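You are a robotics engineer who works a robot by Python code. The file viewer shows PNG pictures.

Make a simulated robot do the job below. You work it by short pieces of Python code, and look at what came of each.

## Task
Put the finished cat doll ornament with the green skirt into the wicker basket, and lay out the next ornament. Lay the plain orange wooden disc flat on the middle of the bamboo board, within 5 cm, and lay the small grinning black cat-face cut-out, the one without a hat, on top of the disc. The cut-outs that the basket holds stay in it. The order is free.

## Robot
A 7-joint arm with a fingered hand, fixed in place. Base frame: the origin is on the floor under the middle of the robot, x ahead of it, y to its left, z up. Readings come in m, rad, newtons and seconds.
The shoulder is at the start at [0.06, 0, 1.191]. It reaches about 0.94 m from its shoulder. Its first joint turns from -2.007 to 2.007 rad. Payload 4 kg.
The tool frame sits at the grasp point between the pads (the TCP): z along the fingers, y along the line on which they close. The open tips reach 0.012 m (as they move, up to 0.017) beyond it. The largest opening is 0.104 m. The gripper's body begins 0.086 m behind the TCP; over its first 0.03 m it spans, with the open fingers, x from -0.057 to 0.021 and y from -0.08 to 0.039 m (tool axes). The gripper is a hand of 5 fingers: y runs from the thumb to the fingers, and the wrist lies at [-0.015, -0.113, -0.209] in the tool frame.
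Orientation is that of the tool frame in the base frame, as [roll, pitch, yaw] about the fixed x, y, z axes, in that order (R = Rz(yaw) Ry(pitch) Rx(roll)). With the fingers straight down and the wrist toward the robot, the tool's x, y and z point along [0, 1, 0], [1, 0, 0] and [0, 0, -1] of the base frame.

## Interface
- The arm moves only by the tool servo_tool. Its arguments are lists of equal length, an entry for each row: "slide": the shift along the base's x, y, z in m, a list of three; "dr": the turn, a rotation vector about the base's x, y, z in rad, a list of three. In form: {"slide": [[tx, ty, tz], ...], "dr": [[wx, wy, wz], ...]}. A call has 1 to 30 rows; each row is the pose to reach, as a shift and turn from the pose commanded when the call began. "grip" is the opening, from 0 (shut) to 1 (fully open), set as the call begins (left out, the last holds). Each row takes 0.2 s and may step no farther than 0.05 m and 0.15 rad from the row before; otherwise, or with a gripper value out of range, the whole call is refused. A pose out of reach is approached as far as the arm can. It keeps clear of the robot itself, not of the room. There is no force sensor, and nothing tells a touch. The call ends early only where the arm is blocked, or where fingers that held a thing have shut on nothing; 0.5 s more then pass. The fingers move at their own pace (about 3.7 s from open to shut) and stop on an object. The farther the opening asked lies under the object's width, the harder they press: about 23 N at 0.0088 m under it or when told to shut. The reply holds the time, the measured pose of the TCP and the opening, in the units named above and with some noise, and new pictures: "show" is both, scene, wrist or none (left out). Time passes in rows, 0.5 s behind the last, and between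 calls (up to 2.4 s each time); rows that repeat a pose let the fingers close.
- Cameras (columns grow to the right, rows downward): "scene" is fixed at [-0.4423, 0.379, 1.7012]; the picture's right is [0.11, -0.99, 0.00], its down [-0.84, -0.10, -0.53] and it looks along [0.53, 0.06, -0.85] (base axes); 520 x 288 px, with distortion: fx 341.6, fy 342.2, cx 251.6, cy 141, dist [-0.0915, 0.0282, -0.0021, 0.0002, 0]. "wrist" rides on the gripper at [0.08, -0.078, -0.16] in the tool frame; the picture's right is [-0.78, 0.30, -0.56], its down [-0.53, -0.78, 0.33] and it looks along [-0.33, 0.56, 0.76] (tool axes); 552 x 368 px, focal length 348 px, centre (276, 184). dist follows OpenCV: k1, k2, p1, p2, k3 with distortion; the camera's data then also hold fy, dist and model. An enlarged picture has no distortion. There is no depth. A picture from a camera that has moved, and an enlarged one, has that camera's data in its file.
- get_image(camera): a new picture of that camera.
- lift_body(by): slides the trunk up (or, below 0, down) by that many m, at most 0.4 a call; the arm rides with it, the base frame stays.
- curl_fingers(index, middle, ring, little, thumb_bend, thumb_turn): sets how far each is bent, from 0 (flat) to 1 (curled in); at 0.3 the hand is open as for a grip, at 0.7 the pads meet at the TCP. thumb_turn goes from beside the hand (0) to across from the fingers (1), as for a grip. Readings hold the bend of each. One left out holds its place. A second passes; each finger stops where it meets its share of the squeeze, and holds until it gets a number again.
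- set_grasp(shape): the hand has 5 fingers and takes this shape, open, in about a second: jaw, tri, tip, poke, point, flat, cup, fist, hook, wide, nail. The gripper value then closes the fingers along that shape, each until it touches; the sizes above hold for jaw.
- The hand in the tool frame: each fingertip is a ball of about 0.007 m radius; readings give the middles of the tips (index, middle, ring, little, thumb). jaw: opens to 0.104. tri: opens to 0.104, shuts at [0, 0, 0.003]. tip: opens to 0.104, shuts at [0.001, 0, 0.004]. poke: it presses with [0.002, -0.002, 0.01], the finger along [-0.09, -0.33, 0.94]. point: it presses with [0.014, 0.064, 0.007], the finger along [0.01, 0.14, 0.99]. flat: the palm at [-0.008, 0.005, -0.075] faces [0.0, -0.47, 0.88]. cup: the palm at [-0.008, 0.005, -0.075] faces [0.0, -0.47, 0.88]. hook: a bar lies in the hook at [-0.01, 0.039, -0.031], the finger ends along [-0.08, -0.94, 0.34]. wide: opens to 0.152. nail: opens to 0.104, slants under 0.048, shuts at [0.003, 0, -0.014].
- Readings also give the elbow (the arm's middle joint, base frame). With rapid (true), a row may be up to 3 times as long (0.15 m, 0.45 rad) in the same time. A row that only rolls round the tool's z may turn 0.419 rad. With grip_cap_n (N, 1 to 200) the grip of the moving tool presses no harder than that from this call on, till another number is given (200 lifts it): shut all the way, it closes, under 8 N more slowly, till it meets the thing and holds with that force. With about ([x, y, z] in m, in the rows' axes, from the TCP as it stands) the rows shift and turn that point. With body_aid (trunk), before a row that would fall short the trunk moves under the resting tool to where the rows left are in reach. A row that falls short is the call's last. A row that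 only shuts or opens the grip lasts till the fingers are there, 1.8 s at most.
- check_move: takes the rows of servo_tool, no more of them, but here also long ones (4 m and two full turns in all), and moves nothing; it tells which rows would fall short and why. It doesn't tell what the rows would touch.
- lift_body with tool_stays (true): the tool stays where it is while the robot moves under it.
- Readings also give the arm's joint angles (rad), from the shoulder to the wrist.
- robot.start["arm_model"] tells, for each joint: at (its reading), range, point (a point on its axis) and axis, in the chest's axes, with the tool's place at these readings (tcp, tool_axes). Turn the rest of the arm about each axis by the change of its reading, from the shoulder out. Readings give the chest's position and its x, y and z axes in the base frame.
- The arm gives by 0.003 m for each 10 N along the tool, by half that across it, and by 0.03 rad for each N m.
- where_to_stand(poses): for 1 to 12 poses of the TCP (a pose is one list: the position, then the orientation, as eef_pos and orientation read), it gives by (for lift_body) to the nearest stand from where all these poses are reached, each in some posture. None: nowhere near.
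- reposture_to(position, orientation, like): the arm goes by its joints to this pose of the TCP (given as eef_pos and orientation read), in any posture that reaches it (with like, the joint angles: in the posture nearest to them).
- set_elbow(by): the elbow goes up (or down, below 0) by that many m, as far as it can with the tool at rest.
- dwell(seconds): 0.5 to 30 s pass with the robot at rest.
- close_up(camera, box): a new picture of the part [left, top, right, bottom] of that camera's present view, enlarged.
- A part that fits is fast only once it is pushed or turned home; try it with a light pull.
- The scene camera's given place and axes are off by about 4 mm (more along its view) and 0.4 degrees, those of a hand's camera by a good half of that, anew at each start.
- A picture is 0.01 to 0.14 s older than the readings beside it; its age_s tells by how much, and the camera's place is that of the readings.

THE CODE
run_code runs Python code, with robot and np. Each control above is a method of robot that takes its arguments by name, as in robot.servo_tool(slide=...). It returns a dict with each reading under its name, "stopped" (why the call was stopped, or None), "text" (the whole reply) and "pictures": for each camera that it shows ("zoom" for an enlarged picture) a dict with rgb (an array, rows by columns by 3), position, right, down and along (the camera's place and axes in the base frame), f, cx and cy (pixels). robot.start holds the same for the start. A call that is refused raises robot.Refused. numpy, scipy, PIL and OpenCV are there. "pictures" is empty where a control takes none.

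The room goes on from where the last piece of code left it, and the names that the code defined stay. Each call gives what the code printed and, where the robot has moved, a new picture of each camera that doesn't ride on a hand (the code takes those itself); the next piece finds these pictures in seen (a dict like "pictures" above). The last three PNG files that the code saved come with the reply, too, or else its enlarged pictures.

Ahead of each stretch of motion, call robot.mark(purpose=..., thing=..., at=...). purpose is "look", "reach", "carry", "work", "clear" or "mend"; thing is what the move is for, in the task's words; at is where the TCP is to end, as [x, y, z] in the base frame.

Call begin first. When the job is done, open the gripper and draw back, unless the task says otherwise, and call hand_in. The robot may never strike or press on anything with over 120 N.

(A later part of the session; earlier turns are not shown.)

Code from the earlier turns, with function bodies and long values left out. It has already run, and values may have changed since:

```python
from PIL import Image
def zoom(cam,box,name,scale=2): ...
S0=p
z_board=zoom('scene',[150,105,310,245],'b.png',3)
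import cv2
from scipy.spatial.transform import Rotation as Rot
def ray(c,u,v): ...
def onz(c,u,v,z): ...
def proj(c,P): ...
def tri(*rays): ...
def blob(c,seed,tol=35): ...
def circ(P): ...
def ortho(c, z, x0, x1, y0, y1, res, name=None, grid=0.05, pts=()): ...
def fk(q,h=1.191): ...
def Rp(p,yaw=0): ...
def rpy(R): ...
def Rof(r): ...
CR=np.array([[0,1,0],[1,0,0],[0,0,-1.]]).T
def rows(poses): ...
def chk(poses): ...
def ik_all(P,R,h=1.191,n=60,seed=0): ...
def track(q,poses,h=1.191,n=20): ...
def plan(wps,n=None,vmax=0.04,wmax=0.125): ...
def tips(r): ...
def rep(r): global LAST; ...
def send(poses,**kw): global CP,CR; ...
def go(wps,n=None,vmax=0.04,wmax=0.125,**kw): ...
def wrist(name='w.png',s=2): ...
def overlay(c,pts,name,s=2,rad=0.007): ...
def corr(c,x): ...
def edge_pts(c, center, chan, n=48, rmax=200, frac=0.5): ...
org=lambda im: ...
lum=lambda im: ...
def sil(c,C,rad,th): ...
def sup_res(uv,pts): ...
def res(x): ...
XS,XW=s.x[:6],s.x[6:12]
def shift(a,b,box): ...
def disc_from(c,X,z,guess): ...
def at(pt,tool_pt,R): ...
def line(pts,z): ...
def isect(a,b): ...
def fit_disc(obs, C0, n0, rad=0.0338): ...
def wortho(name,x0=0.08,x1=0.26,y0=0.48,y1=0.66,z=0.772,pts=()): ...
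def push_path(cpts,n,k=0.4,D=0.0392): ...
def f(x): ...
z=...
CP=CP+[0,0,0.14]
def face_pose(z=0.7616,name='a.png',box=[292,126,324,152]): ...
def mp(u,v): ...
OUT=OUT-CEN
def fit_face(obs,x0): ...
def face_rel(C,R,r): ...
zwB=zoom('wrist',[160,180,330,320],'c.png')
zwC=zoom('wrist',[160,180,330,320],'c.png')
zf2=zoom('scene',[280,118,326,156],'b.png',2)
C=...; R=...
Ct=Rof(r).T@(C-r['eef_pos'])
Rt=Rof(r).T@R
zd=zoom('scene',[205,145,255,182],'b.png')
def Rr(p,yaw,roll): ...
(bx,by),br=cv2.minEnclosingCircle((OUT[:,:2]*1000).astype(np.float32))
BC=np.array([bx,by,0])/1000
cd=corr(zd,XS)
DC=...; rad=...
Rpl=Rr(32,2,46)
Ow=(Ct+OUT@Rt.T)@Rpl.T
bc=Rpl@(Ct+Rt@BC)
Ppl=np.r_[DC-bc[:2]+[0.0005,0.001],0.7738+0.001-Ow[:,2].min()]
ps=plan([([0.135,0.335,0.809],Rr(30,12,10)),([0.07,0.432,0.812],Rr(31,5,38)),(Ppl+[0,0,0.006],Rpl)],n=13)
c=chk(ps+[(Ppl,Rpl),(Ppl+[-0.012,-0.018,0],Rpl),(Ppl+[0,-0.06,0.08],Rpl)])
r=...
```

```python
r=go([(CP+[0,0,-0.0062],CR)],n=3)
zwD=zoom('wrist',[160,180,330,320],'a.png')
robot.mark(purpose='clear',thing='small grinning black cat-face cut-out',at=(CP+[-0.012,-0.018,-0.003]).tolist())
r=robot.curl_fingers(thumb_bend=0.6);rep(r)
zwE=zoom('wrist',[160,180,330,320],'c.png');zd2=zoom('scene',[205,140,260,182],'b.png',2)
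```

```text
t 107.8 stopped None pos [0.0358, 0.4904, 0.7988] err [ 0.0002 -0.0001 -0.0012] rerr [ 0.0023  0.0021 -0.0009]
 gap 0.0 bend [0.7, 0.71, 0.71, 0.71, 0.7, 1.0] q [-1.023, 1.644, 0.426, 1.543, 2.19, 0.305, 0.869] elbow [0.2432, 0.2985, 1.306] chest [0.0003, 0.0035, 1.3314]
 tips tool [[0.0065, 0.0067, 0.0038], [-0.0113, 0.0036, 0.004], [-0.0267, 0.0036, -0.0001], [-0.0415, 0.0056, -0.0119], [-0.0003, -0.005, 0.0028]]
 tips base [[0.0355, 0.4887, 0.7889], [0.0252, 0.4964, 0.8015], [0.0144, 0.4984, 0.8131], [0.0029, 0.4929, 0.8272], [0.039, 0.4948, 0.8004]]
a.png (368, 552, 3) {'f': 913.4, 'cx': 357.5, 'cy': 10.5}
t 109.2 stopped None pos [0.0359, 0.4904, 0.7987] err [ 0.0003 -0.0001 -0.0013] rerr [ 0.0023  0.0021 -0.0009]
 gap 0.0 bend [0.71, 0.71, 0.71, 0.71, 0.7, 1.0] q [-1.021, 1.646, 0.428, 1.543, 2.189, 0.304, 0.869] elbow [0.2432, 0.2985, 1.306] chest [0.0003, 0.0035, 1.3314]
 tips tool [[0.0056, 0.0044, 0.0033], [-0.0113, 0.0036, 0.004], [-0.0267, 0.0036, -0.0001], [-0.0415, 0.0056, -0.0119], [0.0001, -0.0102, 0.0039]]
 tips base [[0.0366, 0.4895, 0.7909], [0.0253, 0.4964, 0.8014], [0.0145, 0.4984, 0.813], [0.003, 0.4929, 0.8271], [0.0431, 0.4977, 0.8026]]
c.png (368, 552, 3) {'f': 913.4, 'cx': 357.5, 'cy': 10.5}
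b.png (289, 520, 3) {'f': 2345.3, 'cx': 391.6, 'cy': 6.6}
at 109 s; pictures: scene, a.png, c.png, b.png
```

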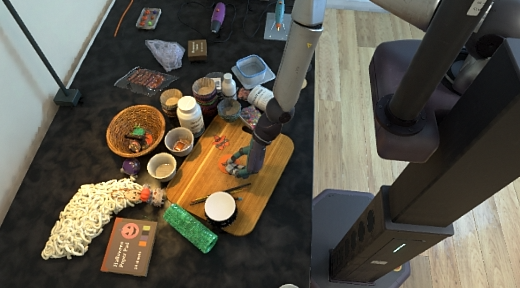

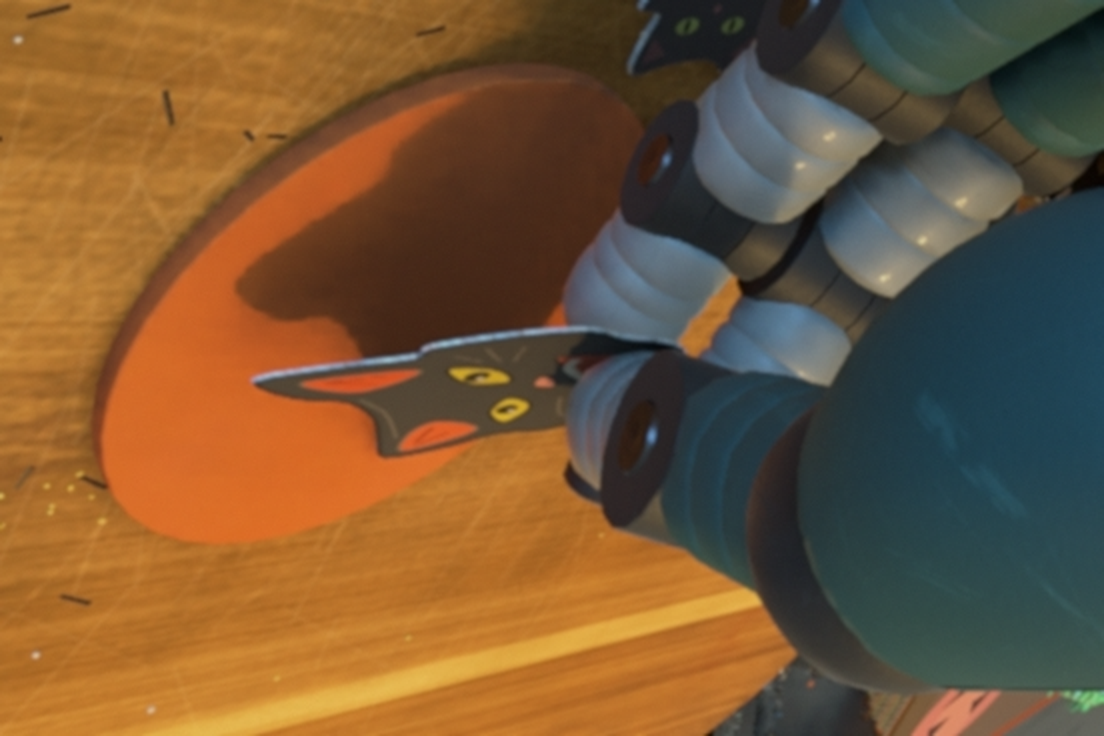

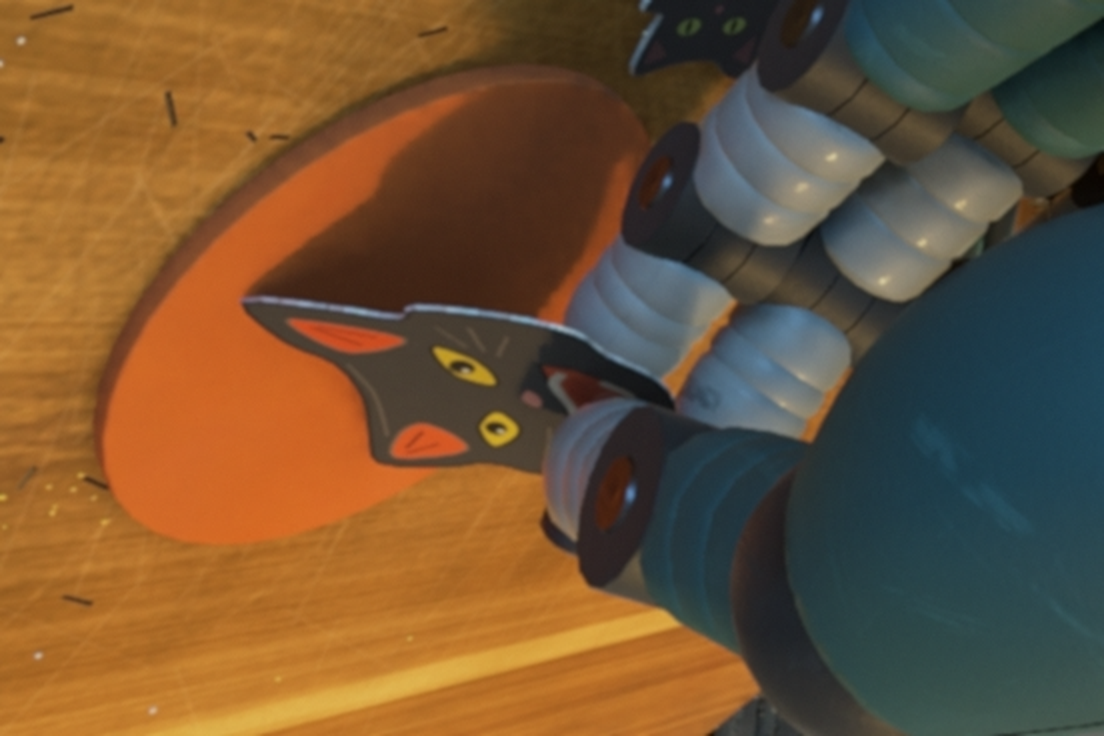

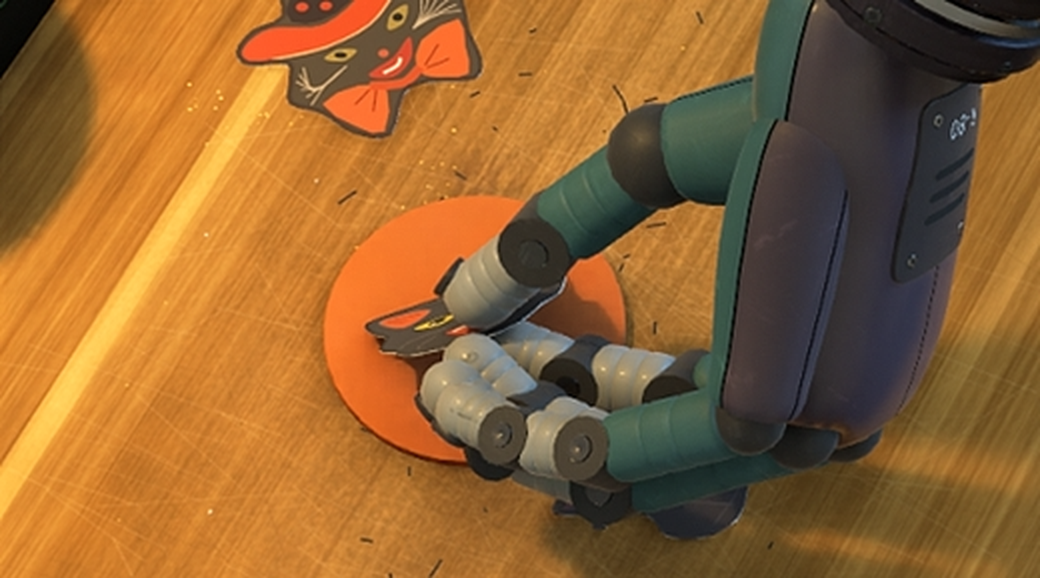

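```python
d=np.array([-0.76,-0.65,0]);P0=CP.copy()
ps=[(P0+d*s+[0,0,-h],CR) for s,h in [(0.0002,0.0002),(0.0006,0.0006),(0.0015,0.0014),(0.003,0.0024),(0.005,0.0034),(0.008,0.004),(0.012,0.004),(0.016,0.0035),(0.019,0.003)]]
r=send(ps)
zwE=zoom('wrist',[120,170,330,320],'c.png');zd2=zoom('scene',[205,140,260,182],'b.png',2)
```

```text
t 111.8 stopped None pos [0.0223, 0.4792, 0.7961] err [ 0.0011  0.001  -0.0009] rerr [-0.0003  0.0023 -0.001 ]
 gap 0.0032 bend [0.71, 0.71, 0.71, 0.71, 0.68, 1.0] q [-1.079, 1.639, 0.387, 1.576, 2.279, 0.368, 0.829] elbow [0.2277, 0.3085, 1.3073] chest [0.0002, 0.0035, 1.3314]
 tips tool [[0.0058, 0.0035, 0.0029], [-0.0113, 0.0036, 0.004], [-0.0267, 0.0036, -0.0001], [-0.0415, 0.0056, -0.0119], [-0.0003, -0.013, 0.0037]]
 tips base [[0.0238, 0.4782, 0.789], [0.0117, 0.4852, 0.7988], [0.0009, 0.4873, 0.8104], [-0.0106, 0.4818, 0.8245], [0.0312, 0.4875, 0.802]]
c.png (368, 552, 3) {'f': 852.5, 'cx': 401.1, 'cy': 34.3}
b.png (289, 520, 3) {'f': 2345.3, 'cx': 391.6, 'cy': 6.6}
at 112 s; pictures: scene, c.png, b.png
```

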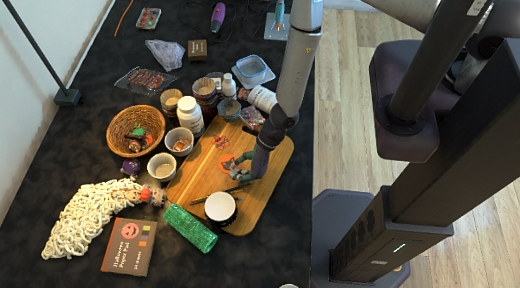

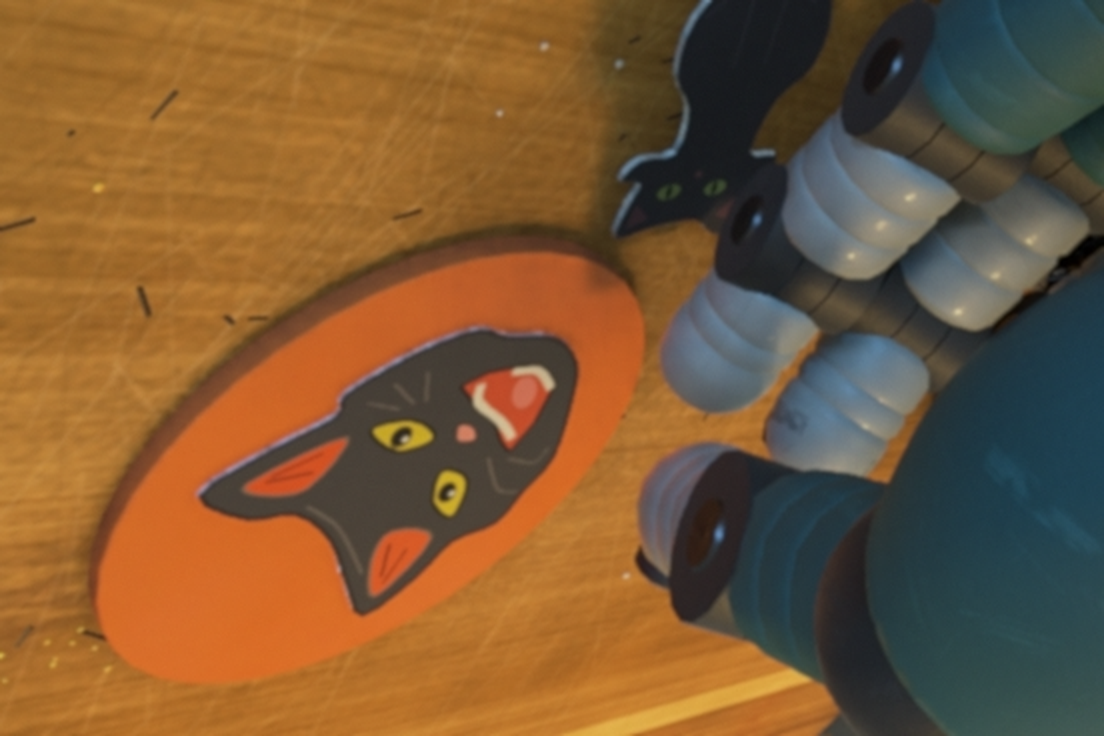

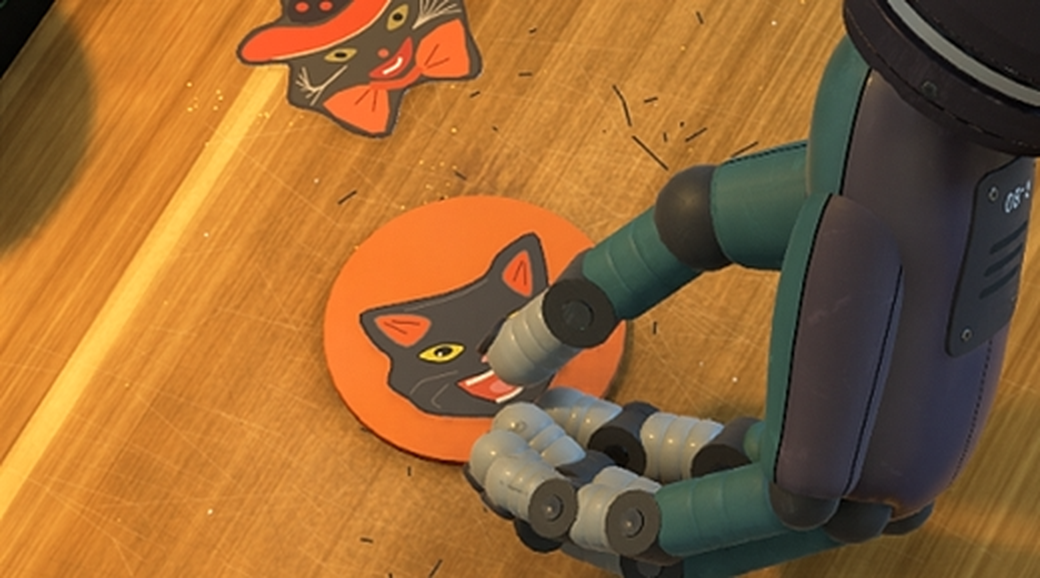

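```python
endp=([0.13,0.36,0.99],Rr(45,8,30))
c=chk([(CP+[0.005,-0.01,0.06],CR),endp])
if 'every row is in reach' in c:
    robot.mark(purpose='clear',thing='small grinning black cat-face cut-out',at=endp[0])
    r=go([(CP+[0.005,-0.01,0.06],CR)],n=3)
    r=go([endp],n=8,grip=1.0,grip_cap_n=200)
    zb3=zoom('scene',[150,105,310,245],'a.png',3)
    S1=robot.get_image(camera='scene')['pictures']['scene']
    Image.fromarray(np.hstack([S0['rgb'][:,20:330],S1['rgb'][:,20:330]])).resize((1860,864),Image.LANCZOS).save('b.png')
    zb4=zoom('scene',[90,100,190,162],'c.png')
```

```text
every row is in reach
fingertips at the last pose, as now bent (base frame): [[0.133, 0.358, 0.983], [0.118, 0.364, 0.99], [0.104, 0.364, 0.997], [0.09, 0.358, 1.01], [0.135, 0.373, 0.995]]
t 113.0 stopped None pos [0.0257, 0.47, 0.8588] err [-0.0005  0.0018  0.0018] rerr [-0.0003  0.0023 -0.001 ]
 gap 0.0032 bend [0.71, 0.71, 0.71, 0.71, 0.68, 1.0] q [-1.063, 1.464, 0.384, 1.759, 2.344, 0.386, 0.817] elbow [0.2286, 0.3044, 1.3694] chest [0.0002, 0.0035, 1.3314]
 tips tool [[0.0058, 0.0035, 0.0029], [-0.0113, 0.0036, 0.004], [-0.0267, 0.0036, -0.0001], [-0.0415, 0.0056, -0.0119], [-0.0003, -0.013, 0.0037]]
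 tips base [[0.0272, 0.469, 0.8517], [0.0151, 0.476, 0.8615], [0.0043, 0.4781, 0.8731], [-0.0072, 0.4726, 0.8872], [0.0346, 0.4783, 0.8647]]
t 115.2 stopped None pos [0.1312, 0.3625, 0.9887] err [ 0.0012  0.0025 -0.0013] rerr [-0.002   0.0001  0.0047]
 gap 0.0956 bend [0.32, 0.3, 0.3, 0.3, 0.34, 0.97] q [-0.515, 1.077, 0.719, 2.128, 2.072, -0.297, 0.681] elbow [0.3275, 0.1514, 1.4983] chest [0.0012, 0.0017, 1.3305]
 tips tool [[0.0066, 0.058, 0.0026], [-0.0113, 0.0586, 0.0038], [-0.0285, 0.0597, 0.0002], [-0.043, 0.0566, -0.02], [-0.0005, -0.0602, 0.0013]]
 tips base [[0.1133, 0.3234, 0.9491], [0.0967, 0.3279, 0.9542], [0.081, 0.3285, 0.9622], [0.0712, 0.3198, 0.9835], [0.1551, 0.4044, 1.0247]]
a.png (289, 520, 3) {'f': 694.8, 'cx': 304.9, 'cy': 73.6}
c.png (289, 520, 3) {'f': 1561.3, 'cx': 778.2, 'cy': 190.2}
at 117 s; pictures: scene, a.png, b.png, c.png
```

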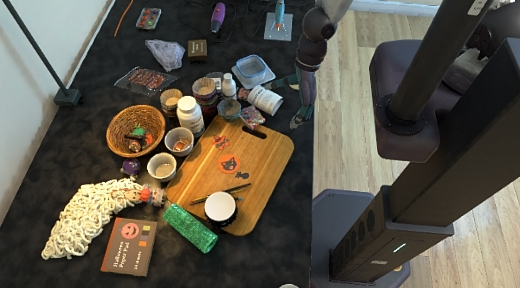

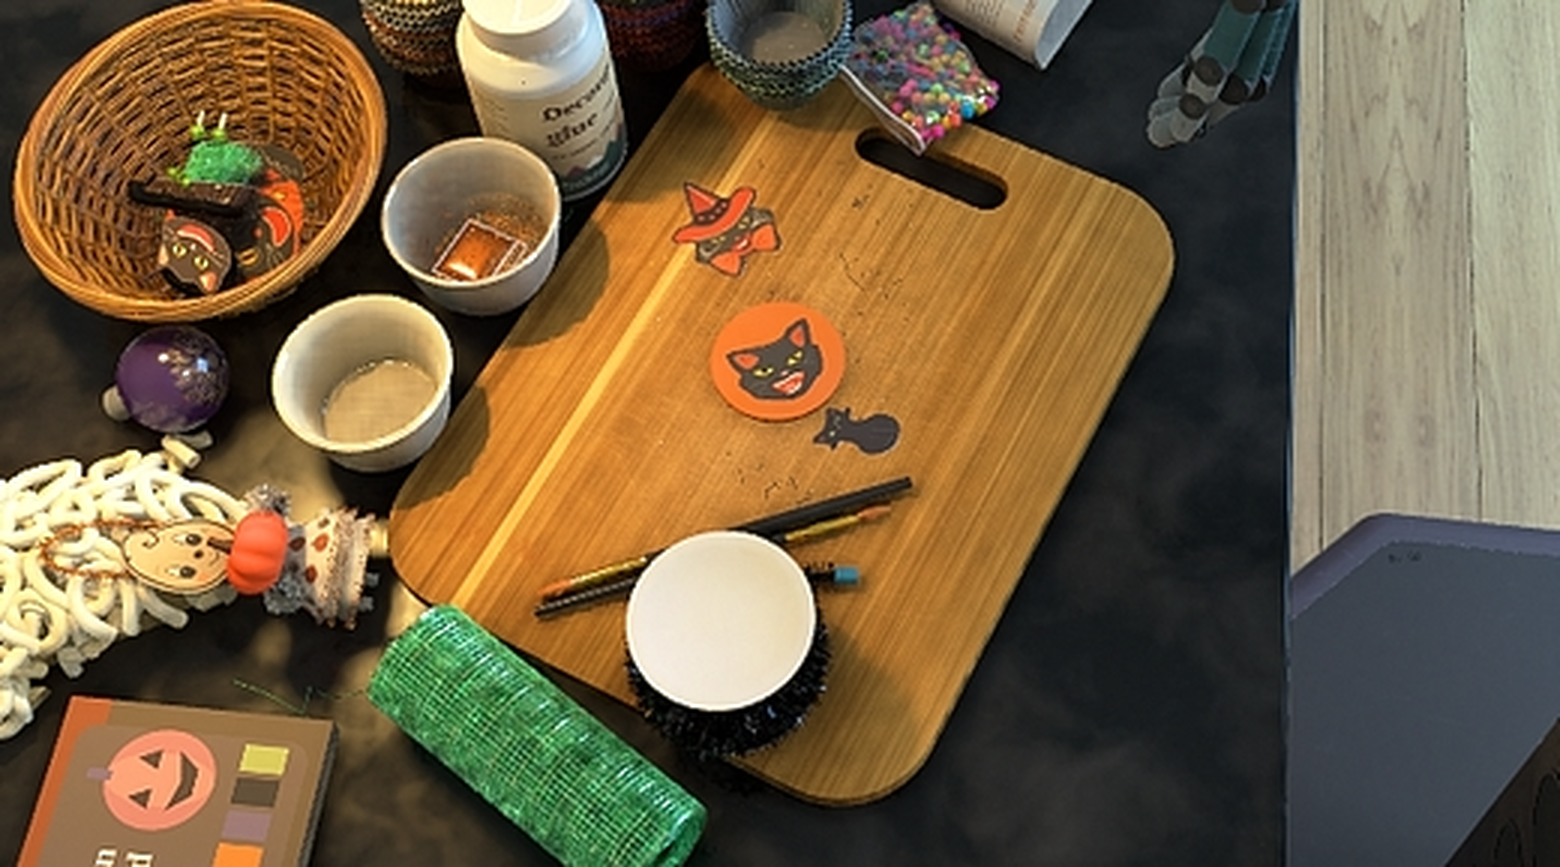

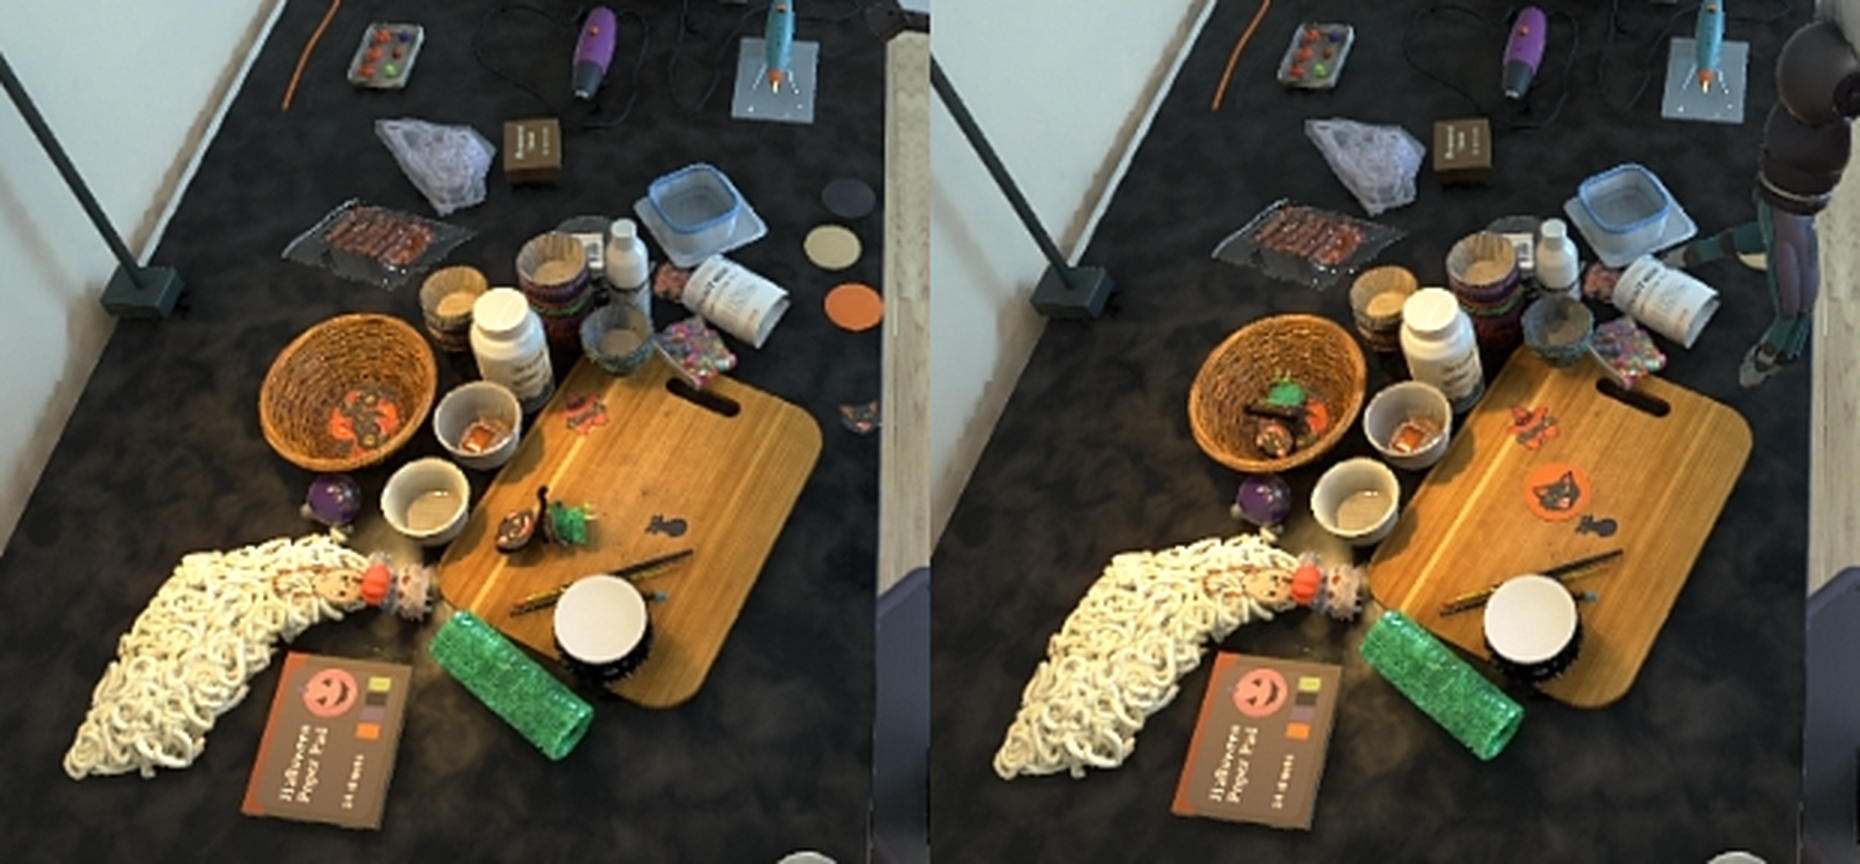

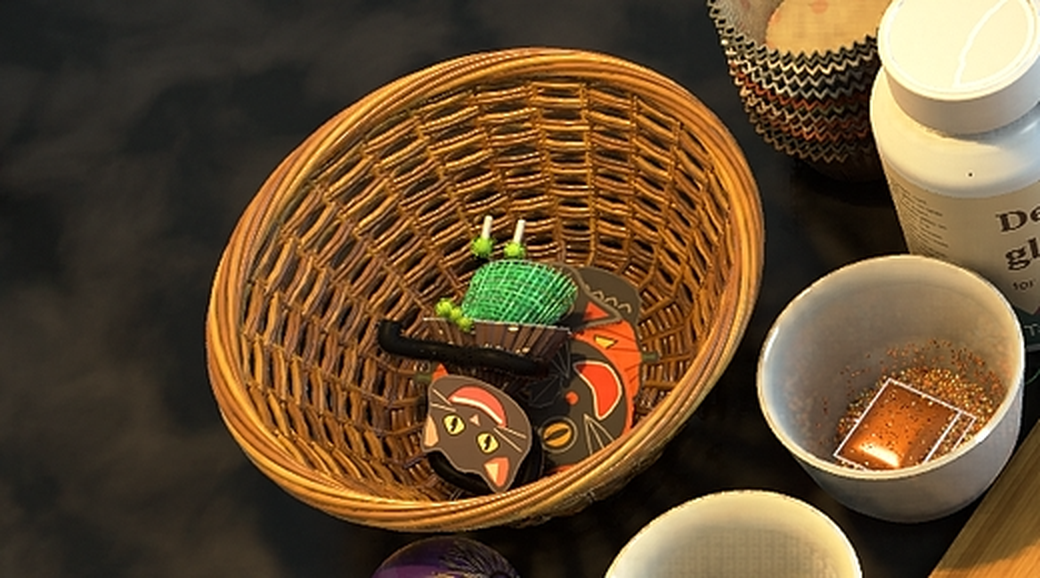

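```python
c3=corr(zb3,XS)
D,rad=circ(np.array([onz(c3,u/3,v/3,0.7738) for u,v in [(711,362),(779,302),(846,360),(776,419)]]));print('disc',D,rad,'from middle',np.linalg.norm(D-[0.0415,0.4898]))
a0=[onz(c3,u/3,v/3,0.771) for u,v in [(653,151),(690,248)]];a1=[onz(c3,u/3,v/3,0.771) for u,v in [(685,183),(735,277)]]
print('hat moved',np.linalg.norm(np.mean(a1,0)-np.mean(a0,0)),'turn',np.degrees(np.arctan2(*(a1[1]-a1[0])[:2])-np.arctan2(*(a0[1]-a0[0])[:2])))
zn=robot.close_up(camera='scene',box=[150,100,330,240])['pictures']['zoom'];zh=robot.close_up(camera='scene',box=[210,92,250,125])['pictures']['zoom']
ims=[]
for c,ctr in [(z,(0.2185,0.535)),(zn,(0.2295,0.524)),(zh,(0.2295,0.524))]:
    I=np.array(ortho(corr(c,XS),0.797,ctr[0]-0.035,ctr[0]+0.035,ctr[1]-0.035,ctr[1]+0.035,0.00015,None,1)).astype(float)
    ims.append(np.clip((I-50)*3,0,255).astype(np.uint8)[:466,:466])
Image.fromarray(np.hstack(ims)).save('a.png')
```

```text
disc [0.0511 0.5016] 0.033860527684668275 from middle 0.015184386795365948
hat moved 0.028769501623894803 turn -5.779981005206948
Traceback (most recent call last):
  File "code78", line 9, in <module>
    I=np.array(ortho(corr(c,XS),0.797,ctr[0]-0.035,ctr[0]+0.035,ctr[1]-0.035,ctr[1]+0.035,0.00015,None,1)).astype(float)
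                     ~~~~^^^^^^
  File "code13", line 3, in corr
    B=np.array([c['right'],c['down'],c['along']]).T
                ~^^^^^^^^^
TypeError: 'float' object is not subscriptable
at 120 s; pictures: 268_zoom.png, 269_zoom.png
```

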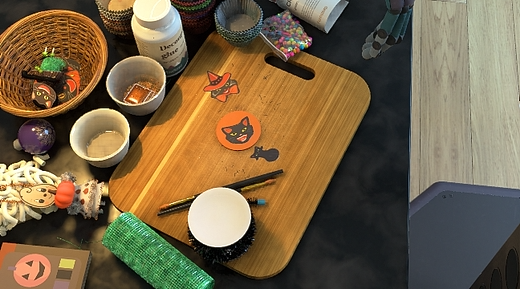

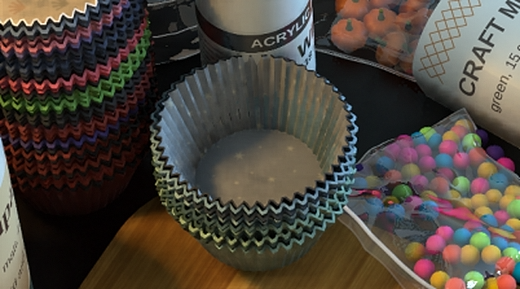

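```python
ims=[]
for c,ctr in [(z_board,(0.2185,0.535)),(zb3,(0.2295,0.524)),(zh,(0.2295,0.524))]:
    I=np.array(ortho(corr(c,XS),0.797,ctr[0]-0.035,ctr[0]+0.035,ctr[1]-0.035,ctr[1]+0.035,0.00015,None,1)).astype(float)
    ims.append(np.clip((I-50)*3,0,255).astype(np.uint8)[:466,:466])
Image.fromarray(np.hstack(ims)).save('a.png')
```

```text
at 120 s; pictures: a.png
```

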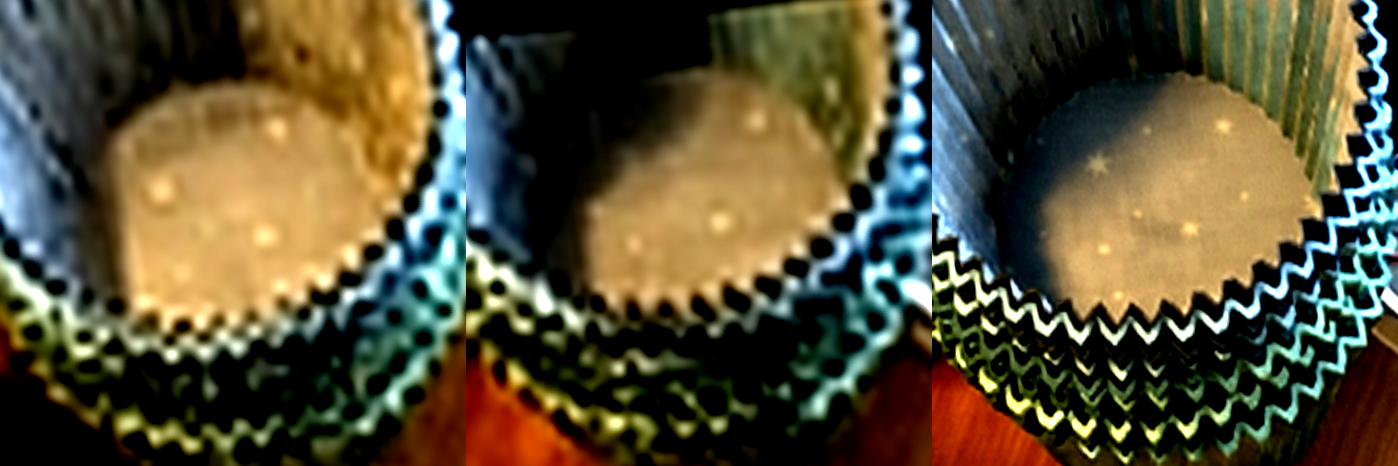

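Request:
hand_in()

```text
Handed in.
```

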